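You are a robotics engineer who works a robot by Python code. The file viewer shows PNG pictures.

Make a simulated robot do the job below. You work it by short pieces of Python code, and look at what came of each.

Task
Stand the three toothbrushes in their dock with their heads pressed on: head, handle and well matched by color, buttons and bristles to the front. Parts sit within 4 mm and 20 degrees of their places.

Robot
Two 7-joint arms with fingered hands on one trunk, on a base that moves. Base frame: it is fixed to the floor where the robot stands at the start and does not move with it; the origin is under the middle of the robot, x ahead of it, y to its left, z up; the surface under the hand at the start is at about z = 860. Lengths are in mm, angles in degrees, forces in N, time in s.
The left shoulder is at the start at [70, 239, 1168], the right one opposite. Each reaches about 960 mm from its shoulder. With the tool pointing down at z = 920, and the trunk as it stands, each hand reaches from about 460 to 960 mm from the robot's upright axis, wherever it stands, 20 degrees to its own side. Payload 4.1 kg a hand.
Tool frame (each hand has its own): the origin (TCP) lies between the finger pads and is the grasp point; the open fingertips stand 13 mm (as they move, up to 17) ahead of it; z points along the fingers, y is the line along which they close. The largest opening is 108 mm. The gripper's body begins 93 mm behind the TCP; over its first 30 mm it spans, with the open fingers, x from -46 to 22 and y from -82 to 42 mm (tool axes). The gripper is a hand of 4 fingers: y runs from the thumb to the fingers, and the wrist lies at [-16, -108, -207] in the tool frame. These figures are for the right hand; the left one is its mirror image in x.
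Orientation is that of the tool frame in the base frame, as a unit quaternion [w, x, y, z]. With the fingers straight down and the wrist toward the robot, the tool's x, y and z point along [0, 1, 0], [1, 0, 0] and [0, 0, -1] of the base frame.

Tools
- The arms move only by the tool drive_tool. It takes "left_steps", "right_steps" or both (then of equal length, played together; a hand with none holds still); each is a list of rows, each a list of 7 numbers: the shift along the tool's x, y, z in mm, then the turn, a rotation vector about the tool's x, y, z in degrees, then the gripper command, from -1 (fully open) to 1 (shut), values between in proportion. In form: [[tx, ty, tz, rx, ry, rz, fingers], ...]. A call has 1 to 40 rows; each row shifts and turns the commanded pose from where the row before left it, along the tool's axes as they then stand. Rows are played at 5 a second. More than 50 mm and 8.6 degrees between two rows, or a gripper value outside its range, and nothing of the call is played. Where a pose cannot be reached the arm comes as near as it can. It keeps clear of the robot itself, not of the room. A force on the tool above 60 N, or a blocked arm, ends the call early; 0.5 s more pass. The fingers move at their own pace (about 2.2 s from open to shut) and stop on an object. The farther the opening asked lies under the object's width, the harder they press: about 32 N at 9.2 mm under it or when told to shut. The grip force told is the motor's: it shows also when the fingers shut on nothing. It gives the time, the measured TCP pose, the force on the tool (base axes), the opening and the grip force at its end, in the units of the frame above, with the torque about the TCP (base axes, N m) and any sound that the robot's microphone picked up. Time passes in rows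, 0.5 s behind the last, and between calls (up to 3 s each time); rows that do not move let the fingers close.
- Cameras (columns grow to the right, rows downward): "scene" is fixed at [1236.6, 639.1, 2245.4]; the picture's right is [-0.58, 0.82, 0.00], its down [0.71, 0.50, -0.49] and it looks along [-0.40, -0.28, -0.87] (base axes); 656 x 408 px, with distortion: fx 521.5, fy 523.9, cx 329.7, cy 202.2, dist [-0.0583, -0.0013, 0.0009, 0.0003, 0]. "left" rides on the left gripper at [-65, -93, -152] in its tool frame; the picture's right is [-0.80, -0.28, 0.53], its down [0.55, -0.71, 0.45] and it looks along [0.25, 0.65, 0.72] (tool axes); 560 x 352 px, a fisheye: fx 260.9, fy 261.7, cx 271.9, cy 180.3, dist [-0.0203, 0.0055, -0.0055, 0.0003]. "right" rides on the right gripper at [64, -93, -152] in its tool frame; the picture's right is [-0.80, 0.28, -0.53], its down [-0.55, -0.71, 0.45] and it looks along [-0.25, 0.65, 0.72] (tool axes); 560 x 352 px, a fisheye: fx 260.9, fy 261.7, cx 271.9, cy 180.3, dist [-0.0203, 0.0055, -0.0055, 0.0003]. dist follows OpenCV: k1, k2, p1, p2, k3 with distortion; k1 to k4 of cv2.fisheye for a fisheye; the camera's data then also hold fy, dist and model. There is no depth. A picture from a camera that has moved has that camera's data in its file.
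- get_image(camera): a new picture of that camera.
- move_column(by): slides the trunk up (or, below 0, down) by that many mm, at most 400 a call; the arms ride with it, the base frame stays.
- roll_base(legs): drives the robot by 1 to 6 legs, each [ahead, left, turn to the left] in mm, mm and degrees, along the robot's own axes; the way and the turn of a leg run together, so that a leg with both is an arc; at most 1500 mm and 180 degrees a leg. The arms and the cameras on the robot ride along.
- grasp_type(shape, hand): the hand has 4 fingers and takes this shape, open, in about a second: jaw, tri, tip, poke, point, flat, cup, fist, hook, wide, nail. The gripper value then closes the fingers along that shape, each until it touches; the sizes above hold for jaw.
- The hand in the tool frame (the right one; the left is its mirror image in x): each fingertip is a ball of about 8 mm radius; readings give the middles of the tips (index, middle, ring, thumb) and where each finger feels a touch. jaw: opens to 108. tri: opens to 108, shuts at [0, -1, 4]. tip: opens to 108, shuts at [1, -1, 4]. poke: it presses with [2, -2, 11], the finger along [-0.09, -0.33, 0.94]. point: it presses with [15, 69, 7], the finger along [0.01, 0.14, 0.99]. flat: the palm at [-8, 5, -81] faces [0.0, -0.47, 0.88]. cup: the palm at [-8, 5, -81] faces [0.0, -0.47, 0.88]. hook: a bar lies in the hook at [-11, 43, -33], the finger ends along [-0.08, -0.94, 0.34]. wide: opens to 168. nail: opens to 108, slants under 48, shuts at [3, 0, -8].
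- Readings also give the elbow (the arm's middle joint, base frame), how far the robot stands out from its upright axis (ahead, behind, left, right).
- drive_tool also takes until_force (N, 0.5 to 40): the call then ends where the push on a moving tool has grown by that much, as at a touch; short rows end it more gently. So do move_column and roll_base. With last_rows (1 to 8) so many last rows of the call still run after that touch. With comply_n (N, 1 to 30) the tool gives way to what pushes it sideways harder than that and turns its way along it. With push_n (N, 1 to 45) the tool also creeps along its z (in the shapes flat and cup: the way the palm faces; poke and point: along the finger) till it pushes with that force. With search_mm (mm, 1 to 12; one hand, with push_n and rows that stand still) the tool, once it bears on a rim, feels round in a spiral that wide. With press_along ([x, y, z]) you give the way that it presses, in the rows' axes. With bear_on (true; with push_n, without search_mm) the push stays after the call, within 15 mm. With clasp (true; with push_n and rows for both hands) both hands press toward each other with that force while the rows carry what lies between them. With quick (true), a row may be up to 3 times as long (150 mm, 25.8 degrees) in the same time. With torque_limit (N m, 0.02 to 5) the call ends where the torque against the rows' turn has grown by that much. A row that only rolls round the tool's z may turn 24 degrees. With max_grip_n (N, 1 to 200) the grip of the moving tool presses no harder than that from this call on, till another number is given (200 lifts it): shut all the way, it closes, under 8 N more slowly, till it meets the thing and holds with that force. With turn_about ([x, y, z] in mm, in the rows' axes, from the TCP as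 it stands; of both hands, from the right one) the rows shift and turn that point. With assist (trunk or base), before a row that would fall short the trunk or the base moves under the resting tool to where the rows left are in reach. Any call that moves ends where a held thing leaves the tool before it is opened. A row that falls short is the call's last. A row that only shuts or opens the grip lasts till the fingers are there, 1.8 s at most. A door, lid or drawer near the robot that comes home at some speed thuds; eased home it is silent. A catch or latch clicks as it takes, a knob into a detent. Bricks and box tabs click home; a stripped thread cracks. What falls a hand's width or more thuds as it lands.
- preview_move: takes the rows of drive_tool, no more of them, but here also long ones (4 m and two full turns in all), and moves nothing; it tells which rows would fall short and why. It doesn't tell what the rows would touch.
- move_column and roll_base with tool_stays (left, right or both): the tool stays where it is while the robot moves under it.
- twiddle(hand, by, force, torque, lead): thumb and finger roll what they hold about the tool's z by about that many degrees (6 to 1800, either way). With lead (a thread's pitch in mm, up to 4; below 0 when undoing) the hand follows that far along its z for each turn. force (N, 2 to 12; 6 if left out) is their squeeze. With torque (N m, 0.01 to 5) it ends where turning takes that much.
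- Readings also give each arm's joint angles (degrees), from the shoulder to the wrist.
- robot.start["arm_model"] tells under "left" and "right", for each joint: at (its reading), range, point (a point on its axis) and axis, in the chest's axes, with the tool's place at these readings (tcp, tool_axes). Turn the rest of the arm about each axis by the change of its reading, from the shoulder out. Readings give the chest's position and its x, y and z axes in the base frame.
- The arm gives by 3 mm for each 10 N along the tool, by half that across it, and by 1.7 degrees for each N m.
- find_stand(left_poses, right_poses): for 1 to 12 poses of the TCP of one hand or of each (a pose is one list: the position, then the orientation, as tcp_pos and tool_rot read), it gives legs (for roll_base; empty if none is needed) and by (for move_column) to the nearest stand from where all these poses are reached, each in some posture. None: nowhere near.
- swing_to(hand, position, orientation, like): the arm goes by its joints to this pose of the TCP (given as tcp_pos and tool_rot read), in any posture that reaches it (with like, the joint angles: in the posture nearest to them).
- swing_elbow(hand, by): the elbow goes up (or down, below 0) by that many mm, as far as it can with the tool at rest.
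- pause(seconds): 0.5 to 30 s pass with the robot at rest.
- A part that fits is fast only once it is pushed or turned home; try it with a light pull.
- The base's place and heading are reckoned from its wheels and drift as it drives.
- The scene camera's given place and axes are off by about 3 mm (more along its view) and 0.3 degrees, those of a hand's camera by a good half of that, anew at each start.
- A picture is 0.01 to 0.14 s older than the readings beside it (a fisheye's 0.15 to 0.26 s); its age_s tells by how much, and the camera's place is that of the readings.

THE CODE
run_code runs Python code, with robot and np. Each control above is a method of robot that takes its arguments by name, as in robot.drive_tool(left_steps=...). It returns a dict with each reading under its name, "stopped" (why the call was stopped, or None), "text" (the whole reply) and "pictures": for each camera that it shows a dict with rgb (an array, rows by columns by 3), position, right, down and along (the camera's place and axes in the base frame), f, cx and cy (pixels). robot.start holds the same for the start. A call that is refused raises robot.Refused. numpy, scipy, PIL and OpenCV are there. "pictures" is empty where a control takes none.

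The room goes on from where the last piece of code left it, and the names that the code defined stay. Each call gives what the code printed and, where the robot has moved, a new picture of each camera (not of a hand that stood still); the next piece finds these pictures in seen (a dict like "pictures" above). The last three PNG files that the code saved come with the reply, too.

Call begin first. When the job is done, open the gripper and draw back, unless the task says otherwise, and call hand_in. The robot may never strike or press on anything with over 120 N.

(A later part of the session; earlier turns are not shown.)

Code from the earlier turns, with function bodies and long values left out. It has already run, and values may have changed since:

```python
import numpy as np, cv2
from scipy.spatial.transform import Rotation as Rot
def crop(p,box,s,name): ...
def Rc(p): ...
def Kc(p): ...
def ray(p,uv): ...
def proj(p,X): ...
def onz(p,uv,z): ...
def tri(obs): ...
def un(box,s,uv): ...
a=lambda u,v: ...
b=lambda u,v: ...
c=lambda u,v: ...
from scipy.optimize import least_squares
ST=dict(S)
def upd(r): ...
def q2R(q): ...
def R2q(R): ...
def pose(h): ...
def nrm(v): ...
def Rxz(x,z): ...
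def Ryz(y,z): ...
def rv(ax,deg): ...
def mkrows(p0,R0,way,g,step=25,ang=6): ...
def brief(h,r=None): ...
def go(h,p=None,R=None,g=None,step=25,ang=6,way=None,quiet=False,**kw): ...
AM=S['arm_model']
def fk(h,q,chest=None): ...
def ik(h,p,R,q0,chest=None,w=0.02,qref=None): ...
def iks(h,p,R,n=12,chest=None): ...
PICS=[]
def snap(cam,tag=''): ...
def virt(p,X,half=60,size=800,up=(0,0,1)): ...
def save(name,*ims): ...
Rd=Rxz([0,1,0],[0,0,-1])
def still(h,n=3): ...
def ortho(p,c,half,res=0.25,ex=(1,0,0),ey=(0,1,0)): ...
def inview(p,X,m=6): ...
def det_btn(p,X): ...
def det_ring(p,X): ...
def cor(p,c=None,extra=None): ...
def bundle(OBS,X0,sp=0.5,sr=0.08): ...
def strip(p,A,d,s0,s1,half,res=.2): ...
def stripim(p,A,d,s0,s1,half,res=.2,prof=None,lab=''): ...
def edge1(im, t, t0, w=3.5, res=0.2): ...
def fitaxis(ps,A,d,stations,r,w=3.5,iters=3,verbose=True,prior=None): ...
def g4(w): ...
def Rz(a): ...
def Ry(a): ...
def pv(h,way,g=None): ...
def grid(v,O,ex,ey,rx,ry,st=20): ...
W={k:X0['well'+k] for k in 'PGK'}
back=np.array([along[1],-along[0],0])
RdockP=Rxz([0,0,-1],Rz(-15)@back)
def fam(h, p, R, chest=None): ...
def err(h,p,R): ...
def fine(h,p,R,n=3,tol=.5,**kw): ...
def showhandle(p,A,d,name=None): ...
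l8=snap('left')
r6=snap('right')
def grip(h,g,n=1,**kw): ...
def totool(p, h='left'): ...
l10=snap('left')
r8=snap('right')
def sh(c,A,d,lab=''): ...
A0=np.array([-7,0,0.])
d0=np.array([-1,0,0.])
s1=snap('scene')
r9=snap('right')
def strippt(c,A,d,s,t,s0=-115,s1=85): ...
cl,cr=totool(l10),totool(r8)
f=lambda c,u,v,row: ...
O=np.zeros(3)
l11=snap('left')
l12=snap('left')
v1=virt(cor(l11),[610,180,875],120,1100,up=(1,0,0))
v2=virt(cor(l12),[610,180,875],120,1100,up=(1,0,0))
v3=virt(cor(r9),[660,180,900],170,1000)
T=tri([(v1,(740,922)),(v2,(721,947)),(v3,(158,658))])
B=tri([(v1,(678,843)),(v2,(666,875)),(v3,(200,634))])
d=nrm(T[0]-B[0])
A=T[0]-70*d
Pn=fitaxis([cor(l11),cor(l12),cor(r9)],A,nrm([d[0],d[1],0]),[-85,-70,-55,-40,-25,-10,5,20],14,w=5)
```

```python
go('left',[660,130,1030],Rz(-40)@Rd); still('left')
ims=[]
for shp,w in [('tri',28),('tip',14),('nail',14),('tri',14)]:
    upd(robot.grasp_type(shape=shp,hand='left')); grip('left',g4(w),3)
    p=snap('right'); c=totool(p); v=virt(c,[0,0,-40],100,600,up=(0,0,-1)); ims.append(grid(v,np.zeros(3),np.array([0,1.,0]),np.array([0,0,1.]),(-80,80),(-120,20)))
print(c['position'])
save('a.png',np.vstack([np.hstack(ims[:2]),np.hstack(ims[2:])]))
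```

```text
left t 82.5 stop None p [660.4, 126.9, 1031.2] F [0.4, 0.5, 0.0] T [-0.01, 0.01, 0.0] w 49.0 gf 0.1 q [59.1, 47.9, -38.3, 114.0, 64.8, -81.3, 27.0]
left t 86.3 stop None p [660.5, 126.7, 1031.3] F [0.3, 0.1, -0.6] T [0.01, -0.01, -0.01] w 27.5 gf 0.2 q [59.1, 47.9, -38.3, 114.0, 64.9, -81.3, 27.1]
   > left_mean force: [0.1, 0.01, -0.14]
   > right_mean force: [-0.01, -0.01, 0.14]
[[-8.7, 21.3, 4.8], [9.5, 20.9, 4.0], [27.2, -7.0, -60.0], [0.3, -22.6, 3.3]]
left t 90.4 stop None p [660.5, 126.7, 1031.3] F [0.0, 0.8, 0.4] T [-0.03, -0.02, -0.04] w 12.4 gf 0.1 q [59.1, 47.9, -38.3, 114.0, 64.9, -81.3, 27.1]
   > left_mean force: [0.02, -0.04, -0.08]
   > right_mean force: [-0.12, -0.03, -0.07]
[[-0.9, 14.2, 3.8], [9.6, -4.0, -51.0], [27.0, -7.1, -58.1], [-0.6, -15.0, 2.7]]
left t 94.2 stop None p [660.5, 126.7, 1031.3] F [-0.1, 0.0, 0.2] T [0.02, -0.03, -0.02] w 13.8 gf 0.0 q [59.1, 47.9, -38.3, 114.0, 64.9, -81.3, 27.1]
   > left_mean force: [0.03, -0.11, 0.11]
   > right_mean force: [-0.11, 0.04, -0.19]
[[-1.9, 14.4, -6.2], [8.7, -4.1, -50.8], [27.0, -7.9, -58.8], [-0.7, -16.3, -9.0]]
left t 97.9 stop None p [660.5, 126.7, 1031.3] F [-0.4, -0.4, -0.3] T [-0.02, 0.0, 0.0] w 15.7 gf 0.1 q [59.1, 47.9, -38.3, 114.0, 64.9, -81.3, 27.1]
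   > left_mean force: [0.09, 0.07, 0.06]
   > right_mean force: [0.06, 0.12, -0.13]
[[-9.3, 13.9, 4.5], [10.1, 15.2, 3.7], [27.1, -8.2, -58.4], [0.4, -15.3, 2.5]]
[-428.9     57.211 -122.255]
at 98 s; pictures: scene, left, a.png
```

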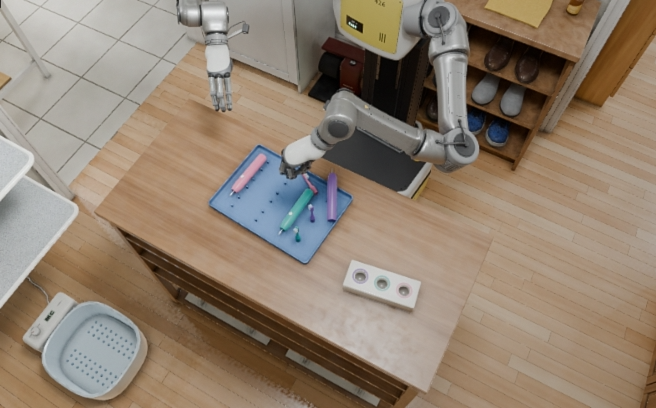

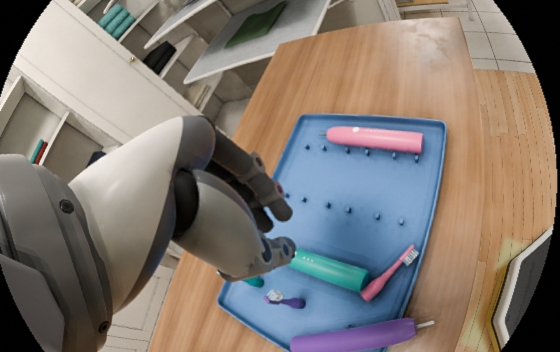

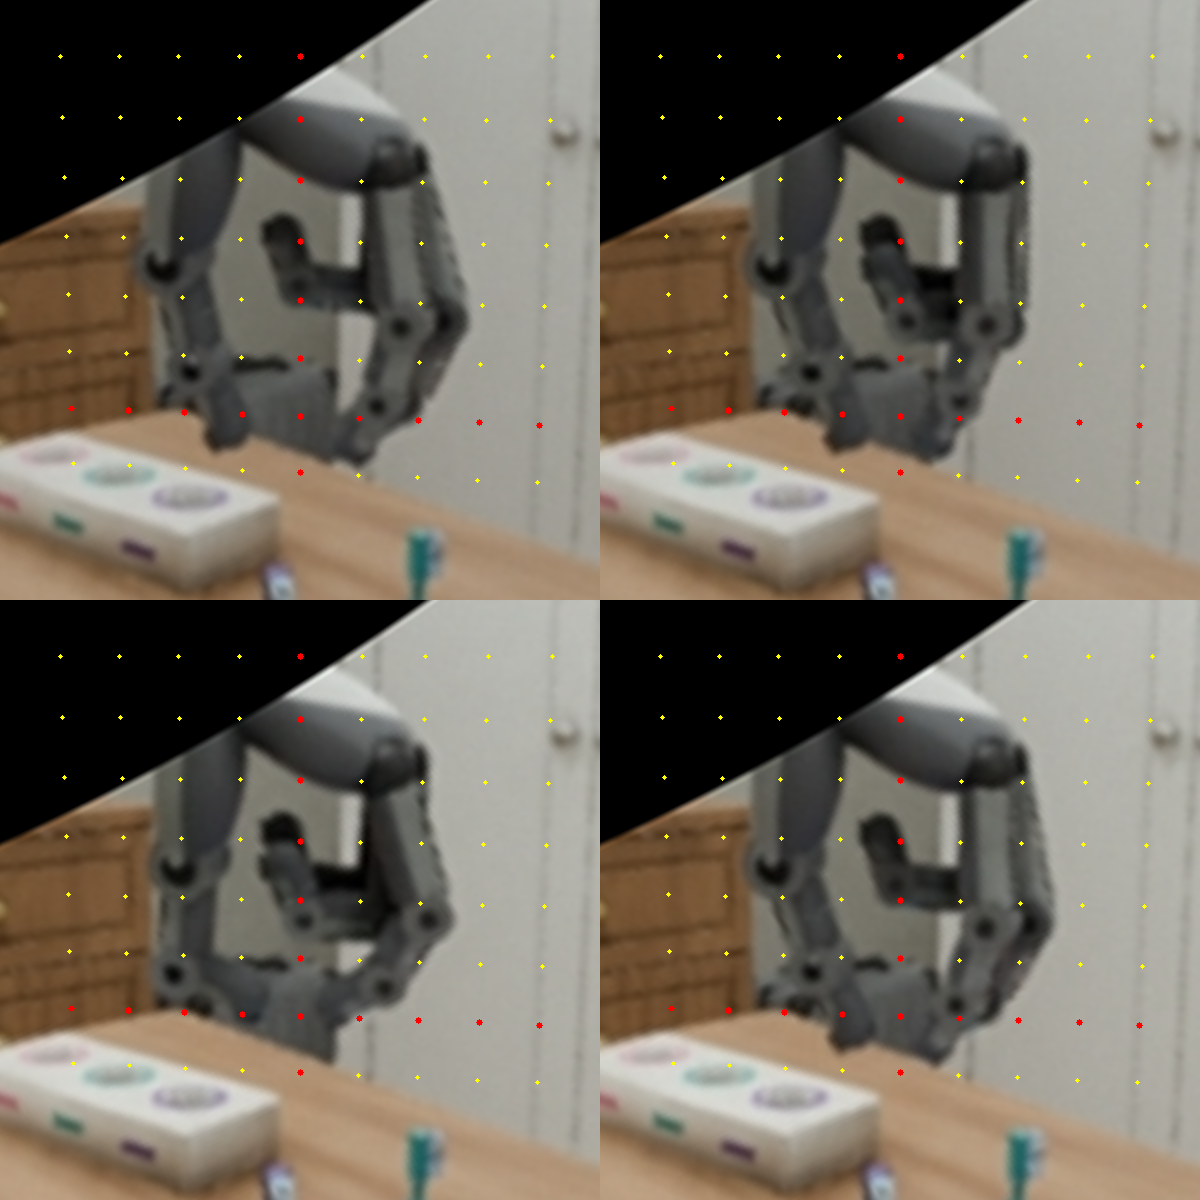

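```python
A,d=Pn
Rg=Rxz(-d,np.cross(np.cross(d,[0,0,-1]),d)); print(Rg)
pg=A-18*d-5.5*Rg[:,2]; print(pg)
grip('left',g4(44))
go('left',way=[([pg[0],pg[1],1020],Rg),(pg-35*Rg[:,2],Rg)],step=15); still('left',2); fine('left',pg-35*Rg[:,2],Rg)
pa=snap('left')
go('left',pg,Rg,step=4,until_force=3); still('left',2); fine('left',pg,Rg,until_force=3)
pb=snap('left'); pc=snap('right')
save('a.png',np.vstack([sh(cor(p),*Pn) for p in [pa,pb,pc]]))
```

```text
[[ 0.818  0.565 -0.106]
 [ 0.561 -0.825 -0.073]
 [-0.129 -0.    -0.992]]
[601.469 197.441 892.569]
left t 98.9 stop None p [660.5, 126.7, 1031.3] F [-0.4, 0.4, -0.4] T [0.02, 0.01, -0.02] w 43.8 gf 0.1 q [59.1, 47.9, -38.3, 114.0, 64.9, -81.3, 27.1]
   > left_mean force: [-0.04, 0.25, -0.02]
   > right_mean force: [-0.1, 0.0, 0.4]
[[-9.0, 29.2, 4.1], [10.5, 30.3, 3.7], [27.0, -8.1, -60.5], [1.8, -30.5, 3.2]]
left t 102.2 stop None p [604.8, 203.3, 925.0] F [0.1, -0.3, 0.3] T [0.0, -0.01, -0.04] w 44.1 gf 0.1 q [41.2, 55.6, -31.3, 114.6, 81.1, -72.0, 0.6]
err [ 0.5 -1.1 -0.3] [ 0.18 -0.24 -0.19]
left t 107.4 stop None p [601.6, 198.3, 892.0] F [-0.2, 0.0, 0.0] T [-0.03, -0.01, 0.02] w 44.1 gf 0.0 q [39.1, 54.1, -33.3, 114.0, 78.0, -69.9, -0.8]
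err [-1.5  0.7  1.5] [ 0.11 -0.02 -0.08]
at 111 s; pictures: scene, left, a.png
```

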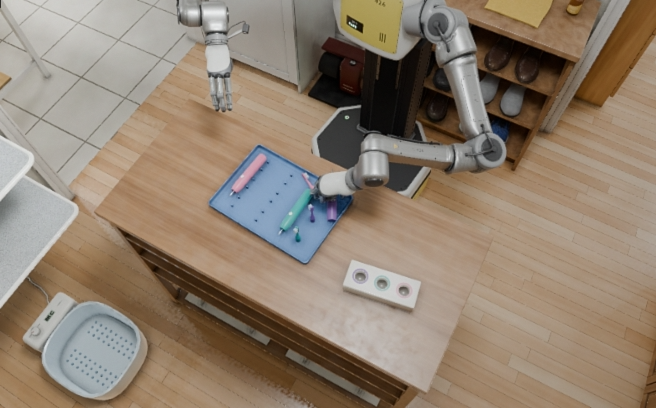

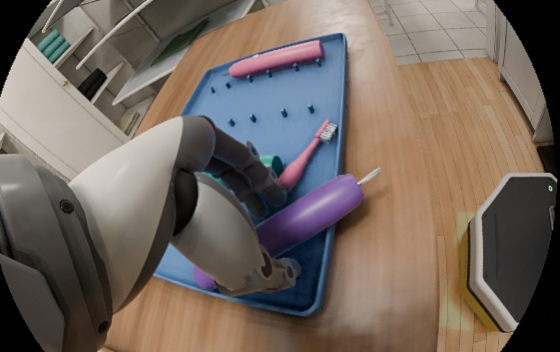

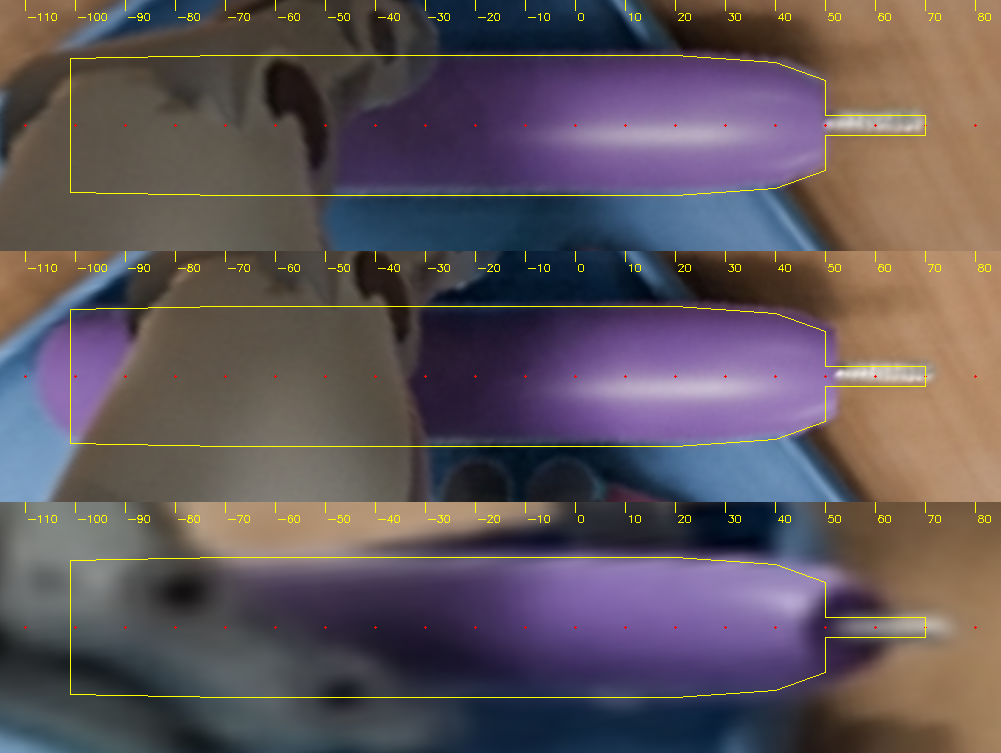

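```python
def hold(h='left',r=None):
    r=r or ST
    t=r['text']; tl=[l for l in t.split('\n') if l.startswith(h+'_touch')]; mf=[l for l in t.split('\n') if l.startswith(h+'_mean')]
    print('t',r['time'],'w',r[h+'_gripper_width'],'gf',r[h+'_finger_force'],'tips',r[h+'_fingertips'],tl,mf,r.get('stopped'))
p,R=pose('left'); print((A-18*d-p)@R)
r=grip('left',1.0,3,max_grip_n=12)
for i in range(2): hold(r=upd(robot.pause(seconds=2)))
p,R=pose('left'); go('left',p+[0,0,9],R,step=3,quiet=True); hold()
pa=snap('left')
for i in range(4): hold(r=upd(robot.pause(seconds=5)))
pb2=snap('left'); pc=snap('right')
A0=np.array([-18,0,4.])
save('a.png',np.vstack([sh(totool(p),A0,d0) for p in [pb,pa,pb2,pc]]))
```

```text
[-1.018 -1.485  4.151]
left t 112.9 stop None p [603.0, 196.8, 890.9] F [-0.6, -0.1, 0.0] T [0.0, 0.03, 0.02] w 24.6 gf 11.7 q [38.8, 53.9, -33.3, 114.2, 77.5, -69.6, -0.3]
   > left_mean force: [0.0, 0.09, -0.06]
   > left_touch: [[-8.8, 13.2, 4.6], [8.8, 13.4, 2.9], -, [0.7, -14.6, 3.8]]
   > right_mean force: [0.15, 0.14, -0.2]
[[-8.9, 19.4, 4.8], [8.9, 19.7, 4.1], [27.0, -5.8, -69.7], [0.7, -20.0, 2.5]]
t 114.9 w 24.1 gf 11.7 tips [[-8.9, 19.4, 4.8], [8.9, 19.7, 4.1], [27.2, -3.6, -71.1], [0.7, -20.0, 2.5]] ['left_touch: [[-9.2, 13.2, 3.1], [9.7, 12.8, 2.9], -, [1.2, -13.9, 3.2]]'] ['left_mean force: [0.13, -0.02, -0.08]'] None
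t 116.9 w 23.8 gf 12.0 tips [[-8.9, 19.4, 4.8], [10.5, 19.6, 4.4], [27.2, -3.6, -71.1], [0.7, -20.0, 2.5]] ['left_touch: [[-9.6, 13.7, 3.8], [9.3, 12.6, 4.0], -, [0.8, -14.7, 3.2]]'] ['left_mean force: [-0.01, -0.07, 0.01]'] None
t 118.0 w 23.7 gf 11.9 tips [[-8.9, 19.4, 4.8], [10.5, 19.6, 4.4], [27.2, -3.6, -71.1], [0.7, -20.0, 2.5]] ['left_touch: [[-9.3, 14.1, 3.4], [10.0, 13.5, 3.3], -, [1.0, -14.0, 3.2]]'] [] None
t 123.0 w 23.2 gf 11.7 tips [[-10.0, 18.5, 4.6], [10.5, 19.6, 4.4], [27.2, -3.6, -71.1], [0.7, -20.0, 2.5]] ['left_touch: [[-9.8, 13.2, 4.1], [9.6, 12.6, 4.2], -, [1.0, -13.8, 2.9]]'] ['left_mean force: [0.01, -0.12, -0.95]'] None
t 128.0 w 23.0 gf 12.5 tips [[-8.1, 18.7, 3.4], [9.8, 17.2, 3.5], [27.2, -3.6, -71.1], [0.7, -20.0, 2.5]] ['left_touch: [[-9.5, 13.4, 4.1], [9.7, 12.8, 4.1], -, [0.8, -13.4, 2.3]]'] ['left_mean force: [0.03, -0.05, -0.98]'] None
t 133.0 w 23.8 gf 12.4 tips [[-8.1, 18.7, 3.4], [8.9, 18.6, 4.2], [27.2, -3.6, -71.1], [0.7, -20.0, 2.5]] ['left_touch: [[-9.6, 13.6, 2.9], [9.1, 12.8, 3.9], -, [1.4, -13.6, 2.4]]'] ['left_mean force: [0.01, -0.02, -1.03]'] None
t 138.0 w 24.5 gf 12.1 tips [[-10.1, 17.9, 3.5], [9.1, 19.0, 3.9], [27.2, -3.6, -71.1], [0.7, -20.0, 2.5]] ['left_touch: [[-10.4, 13.2, 3.0], [8.9, 13.0, 4.5], -, [1.2, -14.0, 2.6]]'] ['left_mean force: [0.12, -0.05, -1.07]'] None
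at 138 s; pictures: scene, left, a.png
```

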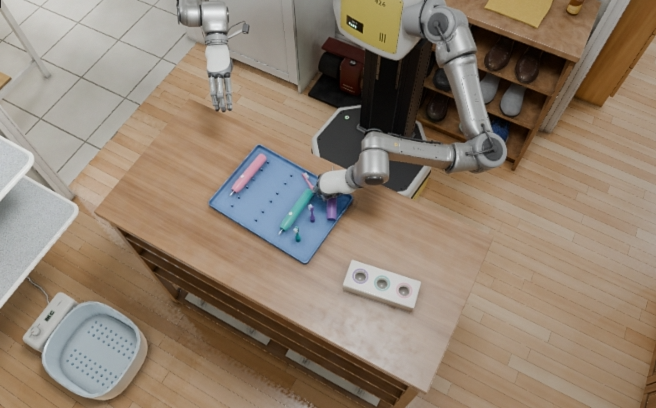

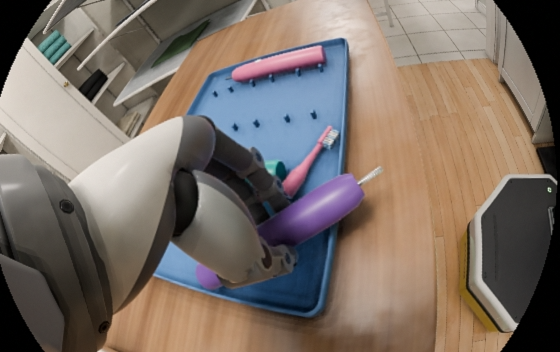

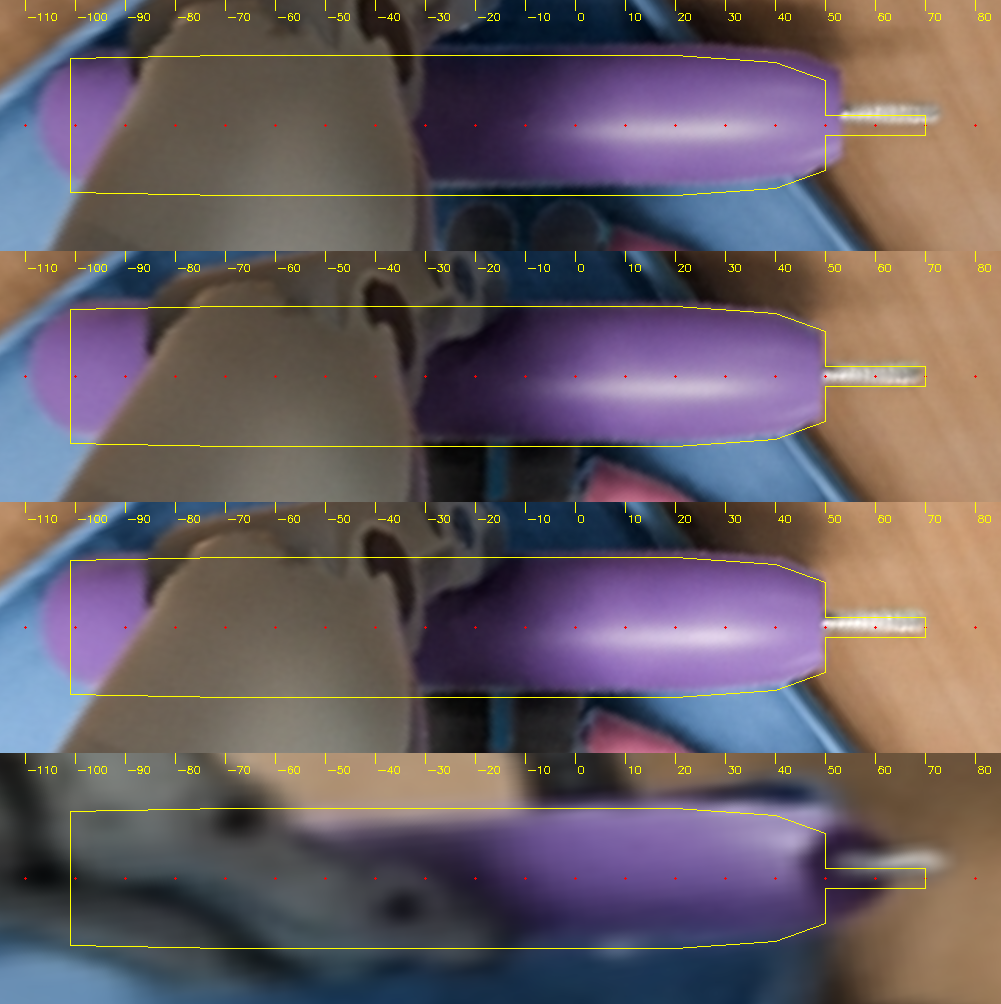

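```python
def edges(c,A,d,st,r,w=5):
    im,s,t,n=strip(c,A,d,min(st)-4,max(st)+4,max(r)+w+3); o=[]
    for s_,r_ in zip(st,r):
        col=im[:,np.abs(s-s_)<2.5].mean(1); a,b=edge1(col,t,-r_,w),edge1(col,t,r_,w); o.append((round((a+b)/2,2),round(b-a,1)))
    return o
seq=[pa,pb2]; seqr=[pc]
for i in range(3):
    hold(r=upd(robot.pause(seconds=20))); seq.append(snap('left')); seqr.append(snap('right'))
for p in seq: print(edges(totool(p),A0,d0,[-95,0,20,35],[13,14,14,13]))
for p in seqr: print(edges(totool(p),A0,d0,[-30,0,20,35],[14,14,14,13]))
save('a.png',np.vstack([sh(totool(p),A0,d0) for p in [seq[1],seq[-1],seqr[0],seqr[-1]]]))
```

```text
t 158.0 w 23.8 gf 12.0 tips [[-10.1, 17.9, 3.5], [9.1, 19.0, 3.9], [27.2, -3.6, -71.1], [0.7, -20.0, 2.5]] ['left_touch: [[-10.1, 12.8, 3.4], [9.0, 12.5, 2.7], -, [1.2, -13.7, 3.0]]'] ['left_mean force: [-0.04, 0.02, -0.98]'] None
t 178.0 w 24.9 gf 12.3 tips [[-10.3, 19.0, 3.8], [9.1, 19.0, 3.9], [27.2, -3.6, -71.1], [0.7, -20.0, 2.5]] ['left_touch: [[-10.5, 12.5, 3.5], [9.6, 12.4, 3.1], -, [0.4, -14.8, 3.2]]'] ['left_mean force: [0.06, -0.01, -1.03]'] None
t 198.0 w 24.2 gf 12.5 tips [[-10.1, 18.8, 3.7], [9.8, 18.0, 3.7], [27.2, -3.6, -71.1], [0.6, -21.8, 3.1]] ['left_touch: [[-9.8, 12.0, 4.0], [10.6, 13.2, 4.0], -, [1.2, -15.1, 2.1]]'] ['left_mean force: [0.0, -0.01, -1.03]'] None
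[(np.float64(-1.61), np.float64(28.4)), (np.float64(-0.95), np.float64(28.7)), (np.float64(-0.92), np.float64(28.6)), (np.float64(-0.87), np.float64(26.2))]
[(np.float64(-1.33), np.float64(27.4)), (np.float64(-1.23), np.float64(29.0)), (np.float64(-1.41), np.float64(28.9)), (np.float64(-1.29), np.float64(26.5))]
[(np.float64(-1.33), np.float64(26.7)), (np.float64(-1.63), np.float64(29.0)), (np.float64(-2.0), np.float64(28.7)), (np.float64(-2.09), np.float64(26.4))]
[(np.float64(-1.69), np.float64(27.3)), (np.float64(-1.03), np.float64(29.0)), (np.float64(-1.08), np.float64(28.9)), (np.float64(-0.99), np.float64(26.6))]
[(np.float64(-2.34), np.float64(27.7)), (np.float64(-1.62), np.float64(29.0)), (np.float64(-1.62), np.float64(28.9)), (np.float64(-1.44), np.float64(26.5))]
[(np.float64(2.98), np.float64(28.3)), (np.float64(-1.12), np.float64(30.4)), (np.float64(-1.61), np.float64(31.4)), (np.float64(-1.61), np.float64(29.2))]
[(np.float64(3.19), np.float64(28.7)), (np.float64(-1.35), np.float64(29.7)), (np.float64(-1.45), np.float64(31.3)), (np.float64(-1.21), np.float64(30.1))]
[(np.float64(3.23), np.float64(28.6)), (np.float64(-1.13), np.float64(30.2)), (np.float64(-1.62), np.float64(31.3)), (np.float64(-1.32), np.float64(29.8))]
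[(np.float64(2.99), np.float64(28.4)), (np.float64(-1.64), np.float64(30.1)), (np.float64(-1.75), np.float64(31.3)), (np.float64(-1.85), np.float64(29.4))]
at 198 s; pictures: scene, a.png
```

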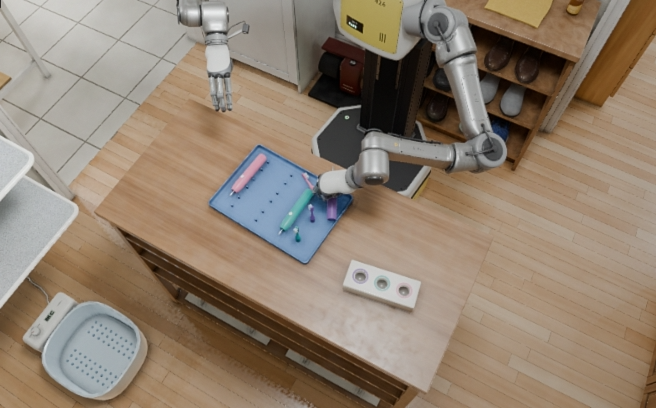

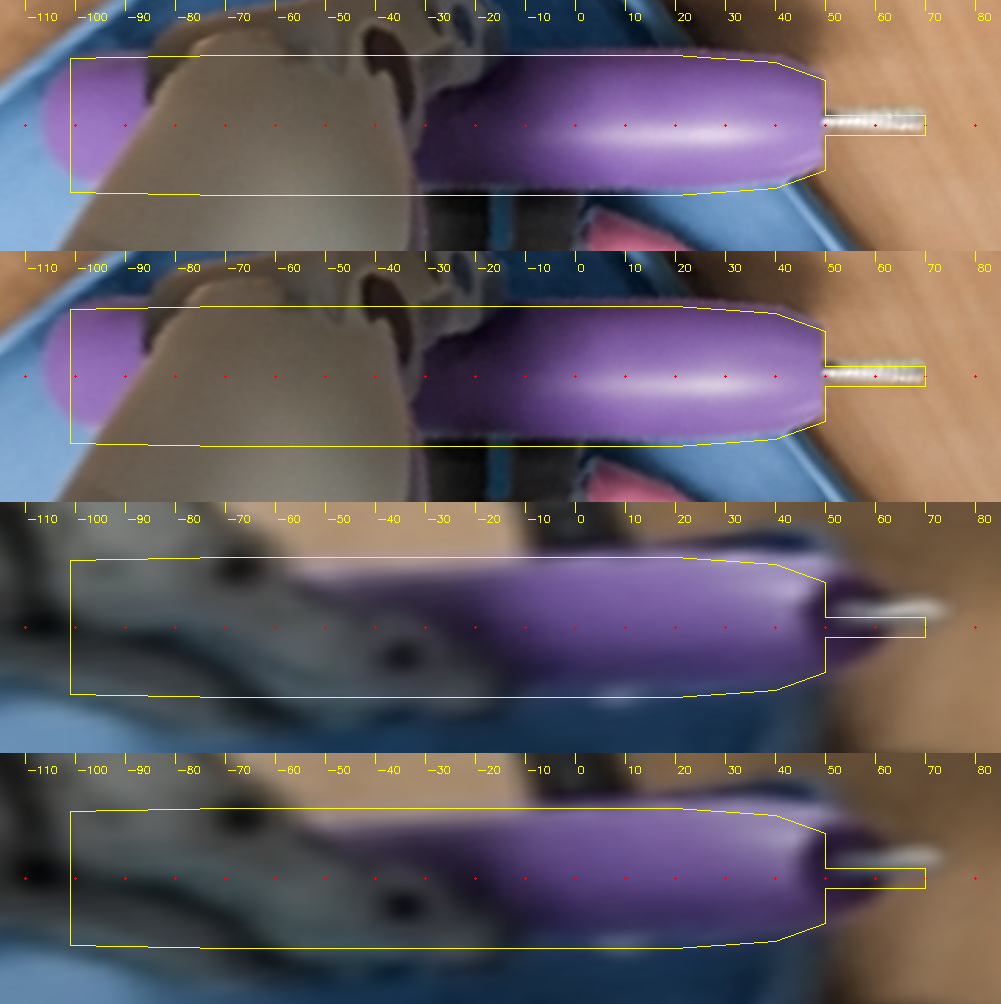

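```python
p,R=pose('left')
go('left',way=[(p+[0,0,25],R),([620,330,925],R)],step=8); still('left'); hold()
print('table edge',[onz(cor(s1),uv,860).round() for uv in [(191,100),(491,237),(426,392),(95,212)]])
def solve(h,p,R,q0,ez=None,chest=None,w=.02):
    lo,hi=np.array(AM[h]['range']).T; q0=np.clip(np.array(q0,float),lo+1.1,hi-1.1)
    def f(q):
        a,b,P=fk(h,q,chest); return np.r_[a-p,200*Rot.from_matrix(b@R.T).as_rotvec(),w*(q-q0),0 if ez is None else .3*(P[3,2]-ez)]
    s=least_squares(f,q0,bounds=(lo+1,hi-1),max_nfev=60); return s.x,np.linalg.norm(s.fun[:6])
def rep(h,q,e=0,chest=None):
    lo,hi=np.array(AM[h]['range']).T; P=fk(h,q,chest)[2]
    print('  ',np.round(q),'e %.1f'%e,'m',np.round(np.minimum(q-lo,hi-q).min()),'elb',P[3].round(),'wr',P[5].round())
for dz in [0,120,200]:
    ch=np.array(ST['chest position'])+[0,0,dz]
    for k in 'PK':
        for ez in [950,1000,1060]:
            q,e=solve('left',W[k]+[0,0,52],RdockP,[30,40,-25,95,140,70,-10],ez+dz*.5,ch); print(dz,k,end=''); rep('left',q,e,ch)
```

```text
left t 202.7 stop None p [621.7, 330.3, 925.8] F [0.4, 0.0, -0.6] T [-0.01, 0.01, 0.03] w 24.2 gf 12.3 q [37.1, 63.6, -24.0, 103.2, 93.5, -73.5, -18.4]
   > left_touch: [[-10.3, 11.6, 4.2], [9.7, 13.0, 4.7], -, [0.6, -15.0, 2.7]]
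t 203.8 w 23.8 gf 12.2 tips [[-10.1, 18.8, 3.7], [9.8, 18.0, 3.7], [27.2, -3.6, -71.1], [1.2, -20.2, 3.5]] ['left_touch: [[-10.7, 11.8, 3.9], [9.5, 13.2, 4.3], -, [0.5, -14.5, 3.3]]'] ['left_mean force: [-0.07, 0.12, -0.9]'] None
table edge [array([ 564., -416.,  860.]), array([435., 652., 860.]), array([919., 715., 860.]), array([1052., -361.,  860.])]
0 P   [ 29.  45. -28.  99. 147.  74. -12.] e 0.0 m 17.0 elb [275. 479. 950.] wr [565. 299. 934.]
0 P   [ 37.  52. -42.  98. 153.  80.  -2.] e 0.0 m 11.0 elb [ 298.  500. 1000.] wr [565. 299. 934.]
0 P   [ 48.  57. -60.  97. 160.  85.   9.] e 0.0 m 4.0 elb [ 328.  508. 1060.] wr [565. 299. 934.]
0 K   [ 18.  51. -13.  98. 151.  59. -13.] e 0.0 m 13.0 elb [206. 521. 950.] wr [530. 418. 934.]
0 K   [ 23.  59. -27.  98. 154.  65.  -3.] e 0.0 m 10.0 elb [ 222.  547. 1000.] wr [530. 418. 934.]
0 K   [ 34.  67. -46.  98. 158.  72.  10.] e 0.0 m 6.0 elb [ 249.  562. 1060.] wr [530. 418. 934.]
120 P   [ 24.  34. -26.  85. 132.  64.  -3.] e 0.0 m 32.0 elb [ 255.  425. 1010.] wr [565. 299. 934.]
120 P   [ 32.  42. -44.  84. 140.  73.   8.] e 0.0 m 24.0 elb [ 289.  457. 1060.] wr [565. 299. 934.]
120 P   [ 44.  47. -66.  82. 152.  81.  20.] e 0.0 m 12.0 elb [ 334.  467. 1120.] wr [565. 299. 934.]
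120 K   [ 15.  39. -13.  85. 133.  49.  -3.] e 0.0 m 31.0 elb [ 200.  464. 1010.] wr [530. 418. 934.]
120 K   [ 21.  48. -31.  84. 139.  59.   9.] e 0.0 m 25.0 elb [ 224.  504. 1060.] wr [530. 418. 934.]
120 K   [ 32.  56. -53.  83. 147.  69.  21.] e 0.0 m 17.0 elb [ 265.  524. 1120.] wr [530. 418. 934.]
200 P   [ 21.  21. -16.  70. 113.  51.   5.] e 0.0 m 44.0 elb [ 246.  355. 1050.] wr [565. 299. 934.]
200 P   [ 29.  33. -41.  69. 129.  66.  16.] e 0.0 m 35.0 elb [ 285.  408. 1100.] wr [565. 299. 934.]
200 P   [ 42.  39. -69.  66. 146.  77.  29.] e 0.0 m 18.0 elb [ 340.  422. 1160.] wr [565. 299. 934.]
200 K   [ 15.  26.  -4.  71. 112.  38.   7.] e 0.0 m 49.0 elb [ 208.  396. 1050.] wr [530. 418. 934.]
200 K   [ 21.  39. -30.  70. 125.  54.  18.] e 0.0 m 39.0 elb [ 233.  456. 1100.] wr [530. 418. 934.]
200 K   [ 33.  48. -59.  68. 140.  66.  32.] e 0.0 m 24.0 elb [ 282.  483. 1160.] wr [530. 418. 934.]
at 204 s; pictures: scene, left
```

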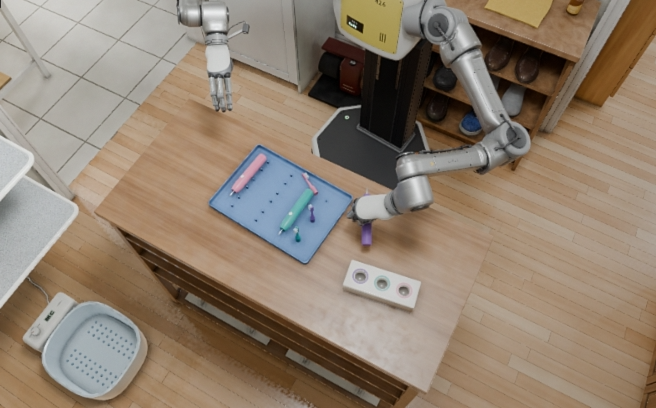

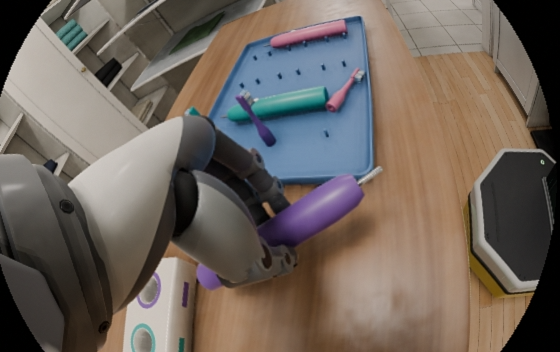

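```python
r=upd(robot.move_column(by=150,tool_stays='left')); brief('left',r); hold(); print(ST['chest position'])
def handpts(h='left',s0=-18):
    sx=1 if h=='left' else -1
    P=[([0,0,4],24),([-sx*s0*0+sx*(101+s0),0,4],15),([-sx*(70-s0),0,4],4),([sx*35,30,-50],18),([sx*35,0,-90],20),([sx*16,-50,-130],38),([sx*16,-108,-207],58),([-sx*65,-93,-152],28),([0,40,-38],16)]
    return P
def lowest(p,R,h='left',s0=-18): return min((p+R@np.array(a,float))[2]-r for a,r in handpts(h,s0))
q0=np.array(ST['left_joint angles'])
pU=np.array([660,380,1000.]); RU=Rxz([0,0,-1],Rz(-15)@back)
q1,e=solve('left',pU,RU,[25,40,-30,85,130,60,0],1060); rep('left',q0); rep('left',q1,e)
for t in np.linspace(0,1,9):
    q=q0+(q1-q0)*t; p,R,P=fk('left',q); print(round(t,2),p.round(),'x',R[:,0].round(2),'z',R[:,2].round(2),'low',round(lowest(p,R)),q.round())
```

```text
left t 206.8 stop None p [620.1, 329.6, 926.5] F [-0.1, 0.5, -1.0] T [0.01, 0.01, 0.0] w 22.9 gf 11.6 q [29.7, 55.8, -30.1, 95.2, 85.7, -63.8, -28.3]
   > left_touch: [[-10.4, 13.2, 4.4], [10.8, 13.4, 4.0], -, [1.2, -14.4, 3.3]]
t 206.8 w 22.9 gf 11.6 tips [[-10.1, 18.8, 3.7], [9.8, 18.0, 3.7], [27.2, -3.6, -71.1], [1.2, -20.2, 3.5]] ['left_touch: [[-10.4, 13.2, 4.4], [10.8, 13.4, 4.0], -, [1.2, -14.4, 3.3]]'] [] None
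[5.5, 1.1, 1321.0]
   [ 30.  56. -30.  95.  86. -64. -28.] e 0.0 m 49.0 elb [ 259.  530. 1148.] wr [ 592.  442. 1133.]
   [ 17.  45. -38. 109. 136.  83.  -2.] e 0.0 m 28.0 elb [ 204.  488. 1060.] wr [455. 268. 984.]
0.0 [620. 329. 930.] x [ 0.82  0.56 -0.12] z [-0.1  -0.07 -0.99] low 901 [ 30.  56. -30.  95.  86. -64. -28.]
0.12 [650. 263. 949.] x [ 0.75  0.63 -0.2 ] z [ 0.05 -0.35 -0.93] low 914 [ 28.  54. -31.  97.  92. -45. -25.]
0.25 [677. 219. 983.] x [ 0.67  0.67 -0.33] z [ 0.2  -0.59 -0.78] low 937 [ 27.  53. -32.  99.  98. -27. -22.]
0.38 [ 701.  202. 1020.] x [ 0.56  0.67 -0.49] z [ 0.37 -0.73 -0.57] low 962 [ 25.  52. -33. 100. 105.  -9. -18.]
0.5 [ 719.  210. 1051.] x [ 0.44  0.61 -0.66] z [ 0.54 -0.77 -0.35] low 980 [ 23.  50. -34. 102. 111.  10. -15.]
0.62 [ 728.  241. 1066.] x [ 0.31  0.5  -0.81] z [ 0.71 -0.69 -0.15] low 964 [ 22.  49. -35. 104. 117.  28. -12.]
0.75 [ 724.  286. 1062.] x [ 0.19  0.34 -0.92] z [ 0.86 -0.51 -0.01] low 949 [ 20.  48. -36. 106. 123.  46.  -9.]
0.88 [ 703.  335. 1038.] x [ 0.09  0.17 -0.98] z [ 0.96 -0.26  0.04] low 936 [ 19.  46. -37. 108. 130.  65.  -5.]
1.0 [ 660.  380. 1000.] x [ 0. -0. -1.] z [1.   0.02 0.  ] low 902 [ 17.  45. -38. 109. 136.  83.  -2.]
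at 207 s; pictures: scene, right
```

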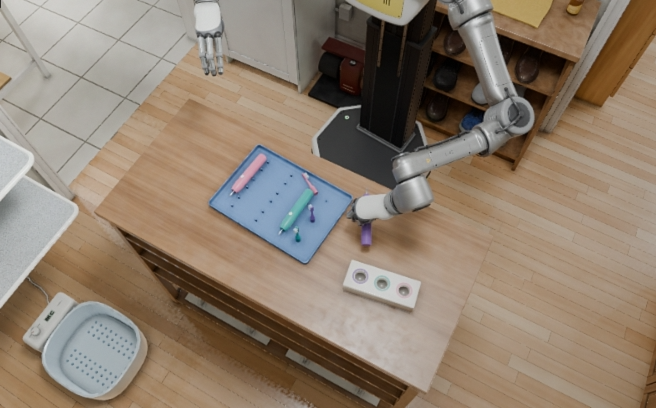

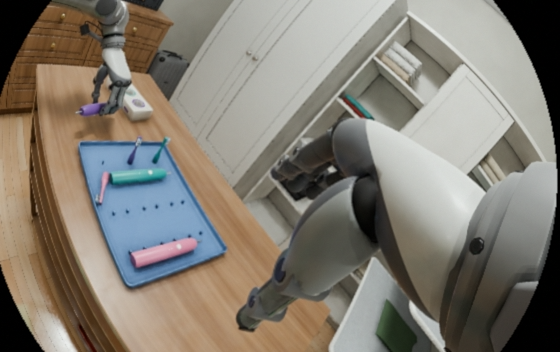

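```python
def jplan(h,q0,q1,pos,wp=.3):
    N=len(pos); lo,hi=np.array(AM[h]['range']).T
    Q0=np.array([q0+(q1-q0)*(i+1)/(N+1) for i in range(N)])
    def f(x):
        Q=np.vstack([q0,x.reshape(N,7),q1]); r=[(Q[:-2]-2*Q[1:-1]+Q[2:]).ravel(),.2*np.diff(Q,axis=0).ravel()]
        for i in range(N): r.append(wp*(fk(h,Q[i+1])[0]-pos[i]))
        return np.concatenate(r)
    s=least_squares(f,np.clip(Q0,lo+3.1,hi-3.1).ravel(),bounds=(np.tile(lo+3,N),np.tile(hi-3,N)),max_nfev=15)
    Q=np.vstack([s.x.reshape(N,7),q1])
    for q in Q:
        p,R,P=fk(h,q); print(p.round(),'x',R[:,0].round(2),'z',R[:,2].round(2),'low',round(lowest(p,R,h)),q.round(),'elb',P[3].round())
    return Q
pU=np.array([660,390,990.])
q1,e=solve('left',pU,RU,[25,40,-30,85,130,60,0],1060)
p0=fk('left',q0)[0]
pos=[p0+(pU-p0)*t+[0,25*np.sin(np.pi*t),10*np.sin(np.pi*t)] for t in np.linspace(0,1,11)[1:-1]]
Q=jplan('left',q0,q1,pos)
def swq(h,q):
    p,R,_=fk(h,q); t0=ST['time']
    r=upd(robot.swing_to(hand=h,position=p.tolist(),orientation=R2q(R),like=[float(a) for a in q]))
    print('dt %.1f'%(r['time']-t0),'dq',(np.array(r[h+'_joint angles'])-q).round(),'p',r[h+'_tcp_pos'],'w',r[h+'_gripper_width'],[l for l in r['text'].split('\n') if l.startswith(h+'_touch') or 'heard' in l],r['stopped']); return r
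```

```text
[624. 343. 938.] x [ 0.72  0.68 -0.15] z [ 0.01 -0.22 -0.97] low 907 [ 25.  61. -29.  98.  91. -49. -25.] elb [ 226.  553. 1160.]
[628. 356. 947.] x [ 0.61  0.77 -0.21] z [ 0.13 -0.36 -0.93] low 911 [ 20.  65. -29. 100.  96. -35. -22.] elb [ 197.  570. 1170.]
[632. 368. 956.] x [ 0.48  0.82 -0.3 ] z [ 0.26 -0.46 -0.85] low 913 [ 15.  67. -30. 101. 101. -20. -19.] elb [ 173.  580. 1176.]
[636. 377. 963.] x [ 0.36  0.84 -0.42] z [ 0.4  -0.54 -0.74] low 911 [ 12.  68. -30. 103. 106.  -5. -16.] elb [ 154.  585. 1176.]
[640. 384. 970.] x [ 0.23  0.8  -0.55] z [ 0.55 -0.58 -0.6 ] low 907 [  9.  67. -32. 104. 111.  10. -13.] elb [ 142.  583. 1167.]
[644. 389. 975.] x [ 0.13  0.71 -0.69] z [ 0.69 -0.56 -0.45] low 901 [  8.  65. -33. 106. 116.  24. -11.] elb [ 137.  576. 1150.]
[648. 392. 980.] x [ 0.05  0.56 -0.82] z [ 0.82 -0.49 -0.29] low 895 [  8.  61. -35. 107. 121.  39.  -8.] elb [ 140.  563. 1127.]
[653. 393. 984.] x [-0.    0.38 -0.92] z [ 0.92 -0.36 -0.15] low 891 [  9.  56. -36. 108. 126.  53.  -5.] elb [ 151.  543. 1101.]
[658. 392. 987.] x [-0.01  0.19 -0.98] z [ 0.98 -0.19 -0.05] low 890 [ 13.  51. -37. 108. 131.  67.  -3.] elb [ 172.  518. 1078.]
[660. 390. 990.] x [ 0. -0. -1.] z [1.   0.02 0.  ] low 892 [ 17.  45. -38. 108. 136.  82.  -0.] elb [ 201.  490. 1060.]
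at 207 s; pictures: none, as the robot has not moved
```

```python
def runQ(h,Q,wmin=21.3):
    for q in Q:
        r=swq(h,q)
        if r['stopped'] or r[h+'_gripper_width']<wmin: print('HALT'); return False
    return True
runQ('left',Q[:5]); pa=snap('left'); pc=snap('right')
save('a.png',np.vstack([sh(totool(p),A0,d0) for p in [seq[-1],pa,pc]]))
```

```text
dt 0.9 dq [-1. -0.  1.  1. -1. -1.  0.] p [624.0, 343.8, 938.1] w 23.5 ['left_touch: [[-9.8, 12.8, 4.0], [10.0, 12.9, 4.5], -, [0.9, -13.9, 3.6]]'] None
dt 1.0 dq [-1. -0.  1.  1. -1. -1.  1.] p [628.0, 355.0, 948.2] w 23.6 ['left_touch: [[-9.4, 13.2, 4.0], [10.2, 13.4, 3.6], -, [1.3, -14.2, 2.9]]'] None
dt 0.9 dq [-2. -1.  3.  1. -2. -1.  1.] p [631.8, 367.9, 956.6] w 23.6 ['left_touch: [[-8.7, 12.7, 4.7], [9.7, 13.6, 4.1], -, [0.4, -13.7, 3.1]]'] None
dt 1.1 dq [-1.  0.  1.  1. -3.  0.  3.] p [633.8, 377.2, 964.6] w 24.0 ['left_touch: [[-9.7, 12.4, 4.5], [10.3, 13.2, 4.2], -, [1.2, -13.9, 2.3]]'] None
dt 0.9 dq [ 0.  1. -2.  1.  0.  2.  0.] p [638.6, 384.1, 971.8] w 23.4 ['left_touch: [[-9.9, 11.9, 4.1], [10.6, 13.5, 4.4], -, [1.0, -13.9, 2.9]]'] None
at 212 s; pictures: scene, left, a.png
```

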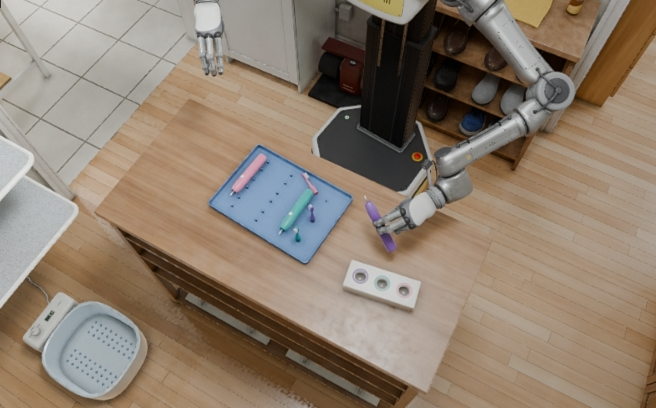

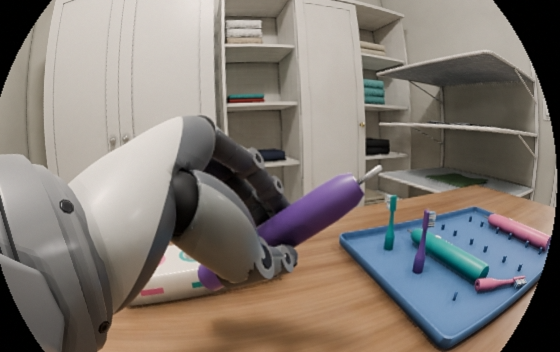

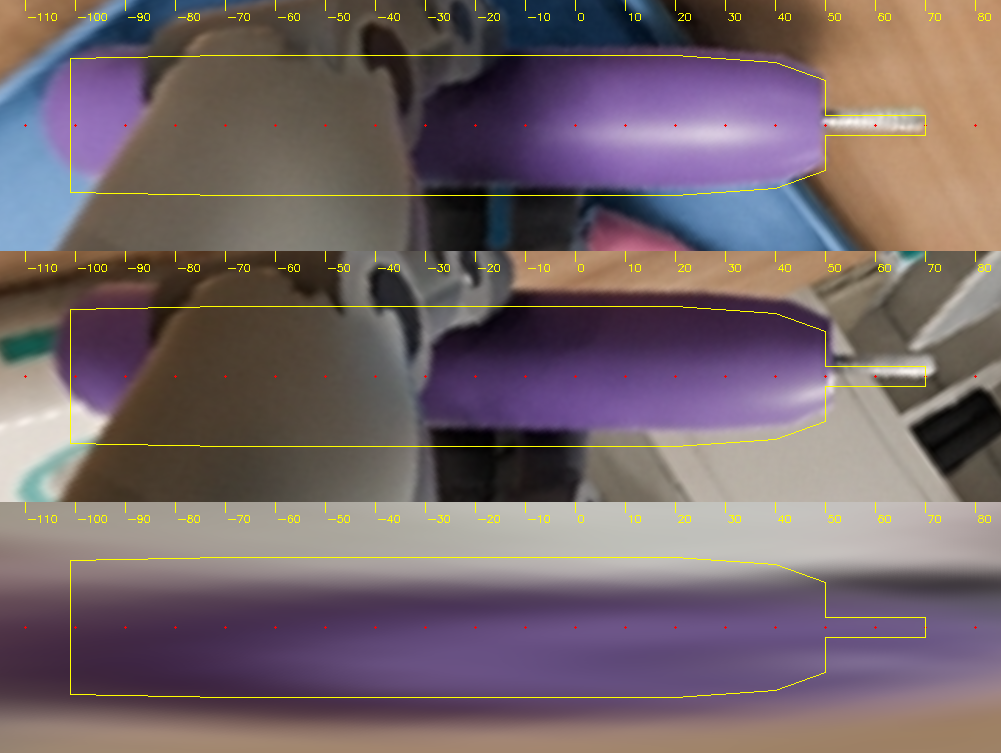

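```python
MOUNT={}
for h in ['left','right']:
    ps=[p for p in PICS if p['cam']==h]
    t=np.array([p['R'].T@(p['position']-p['tcp']) for p in ps]); Rm=Rot.from_matrix([p['R'].T@Rc(p).T for p in ps])
    MOUNT[h]=(np.median(t,0),Rm.mean().as_matrix()); print(h,np.median(t,0),t.std(0),np.degrees((Rm*Rm.mean().inv()).as_rotvec()).std(0))
def totool(p,h='left'):
    if p['cam']==h:
        c=dict(p); c['position']=MOUNT[h][0].copy(); c['right'],c['down'],c['along']=MOUNT[h][1].T; return cor(c)
    c=dict(cor(p)); t,R=p['L'] if h=='left' else p['Rt']
    c['position']=R.T@(c['position']-t)
    for k in ['right','down','along']: c[k]=R.T@c[k]
    return c
ok=runQ('left',Q[5:]); still('left'); hold(); pb=snap('left'); pc=snap('right')
save('a.png',np.vstack([sh(totool(p),A0,d0) for p in [seq[-1],pa,pb,pc]]))
```

```text
left [ -64.591  -92.024 -152.089] [0.996 1.01  0.848] [0.116 0.103 0.097]
right [  64.024  -92.788 -152.624] [0.563 0.339 1.238] [0.043 0.091 0.082]
dt 1.0 dq [-1.  0.  1.  1.  1. -0. -1.] p [643.8, 387.6, 978.3] w 23.8 ['left_touch: [[-10.5, 13.5, 3.8], [10.2, 13.1, 3.3], -, [0.9, -13.7, 2.9]]'] None
dt 1.7 dq [-1. -0.  1.  1.  0. -0. -1.] p [647.8, 390.2, 983.3] w 23.9 ['left_touch: [[-10.0, 13.8, 3.9], [9.4, 12.5, 4.3], -, [1.1, -13.5, 2.6]]'] None
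dt 0.9 dq [-1. -0.  2.  1.  0. -1. -1.] p [651.2, 391.2, 985.7] w 23.9 ['left_touch: [[-9.4, 13.0, 4.3], [9.6, 13.3, 4.0], -, [0.2, -14.1, 2.9]]'] None
dt 1.0 dq [-1. -0.  1.  1. -1. -0. -1.] p [657.7, 391.7, 990.5] w 23.9 ['left_touch: [[-10.1, 13.1, 3.7], [10.3, 13.3, 4.1], -, [0.2, -13.9, 3.0]]'] None
dt 1.7 dq [-2. -2.  3.  1. -1. -1. -2.] p [658.1, 388.8, 992.7] w 23.9 ['left_touch: [[-9.7, 13.4, 4.4], [9.3, 12.5, 4.2], -, [1.2, -13.7, 2.7]]'] None
t 219.0 w 23.9 gf 12.2 tips [[-9.3, 18.1, 4.0], [9.9, 18.7, 3.4], [27.2, -3.6, -71.1], [1.2, -20.2, 3.5]] ['left_touch: [[-9.0, 13.1, 4.5], [10.6, 12.8, 3.7], -, [1.2, -13.9, 3.3]]'] ['left_mean force: [-0.02, -0.05, -0.96]'] None
at 219 s; pictures: scene, left, a.png
```

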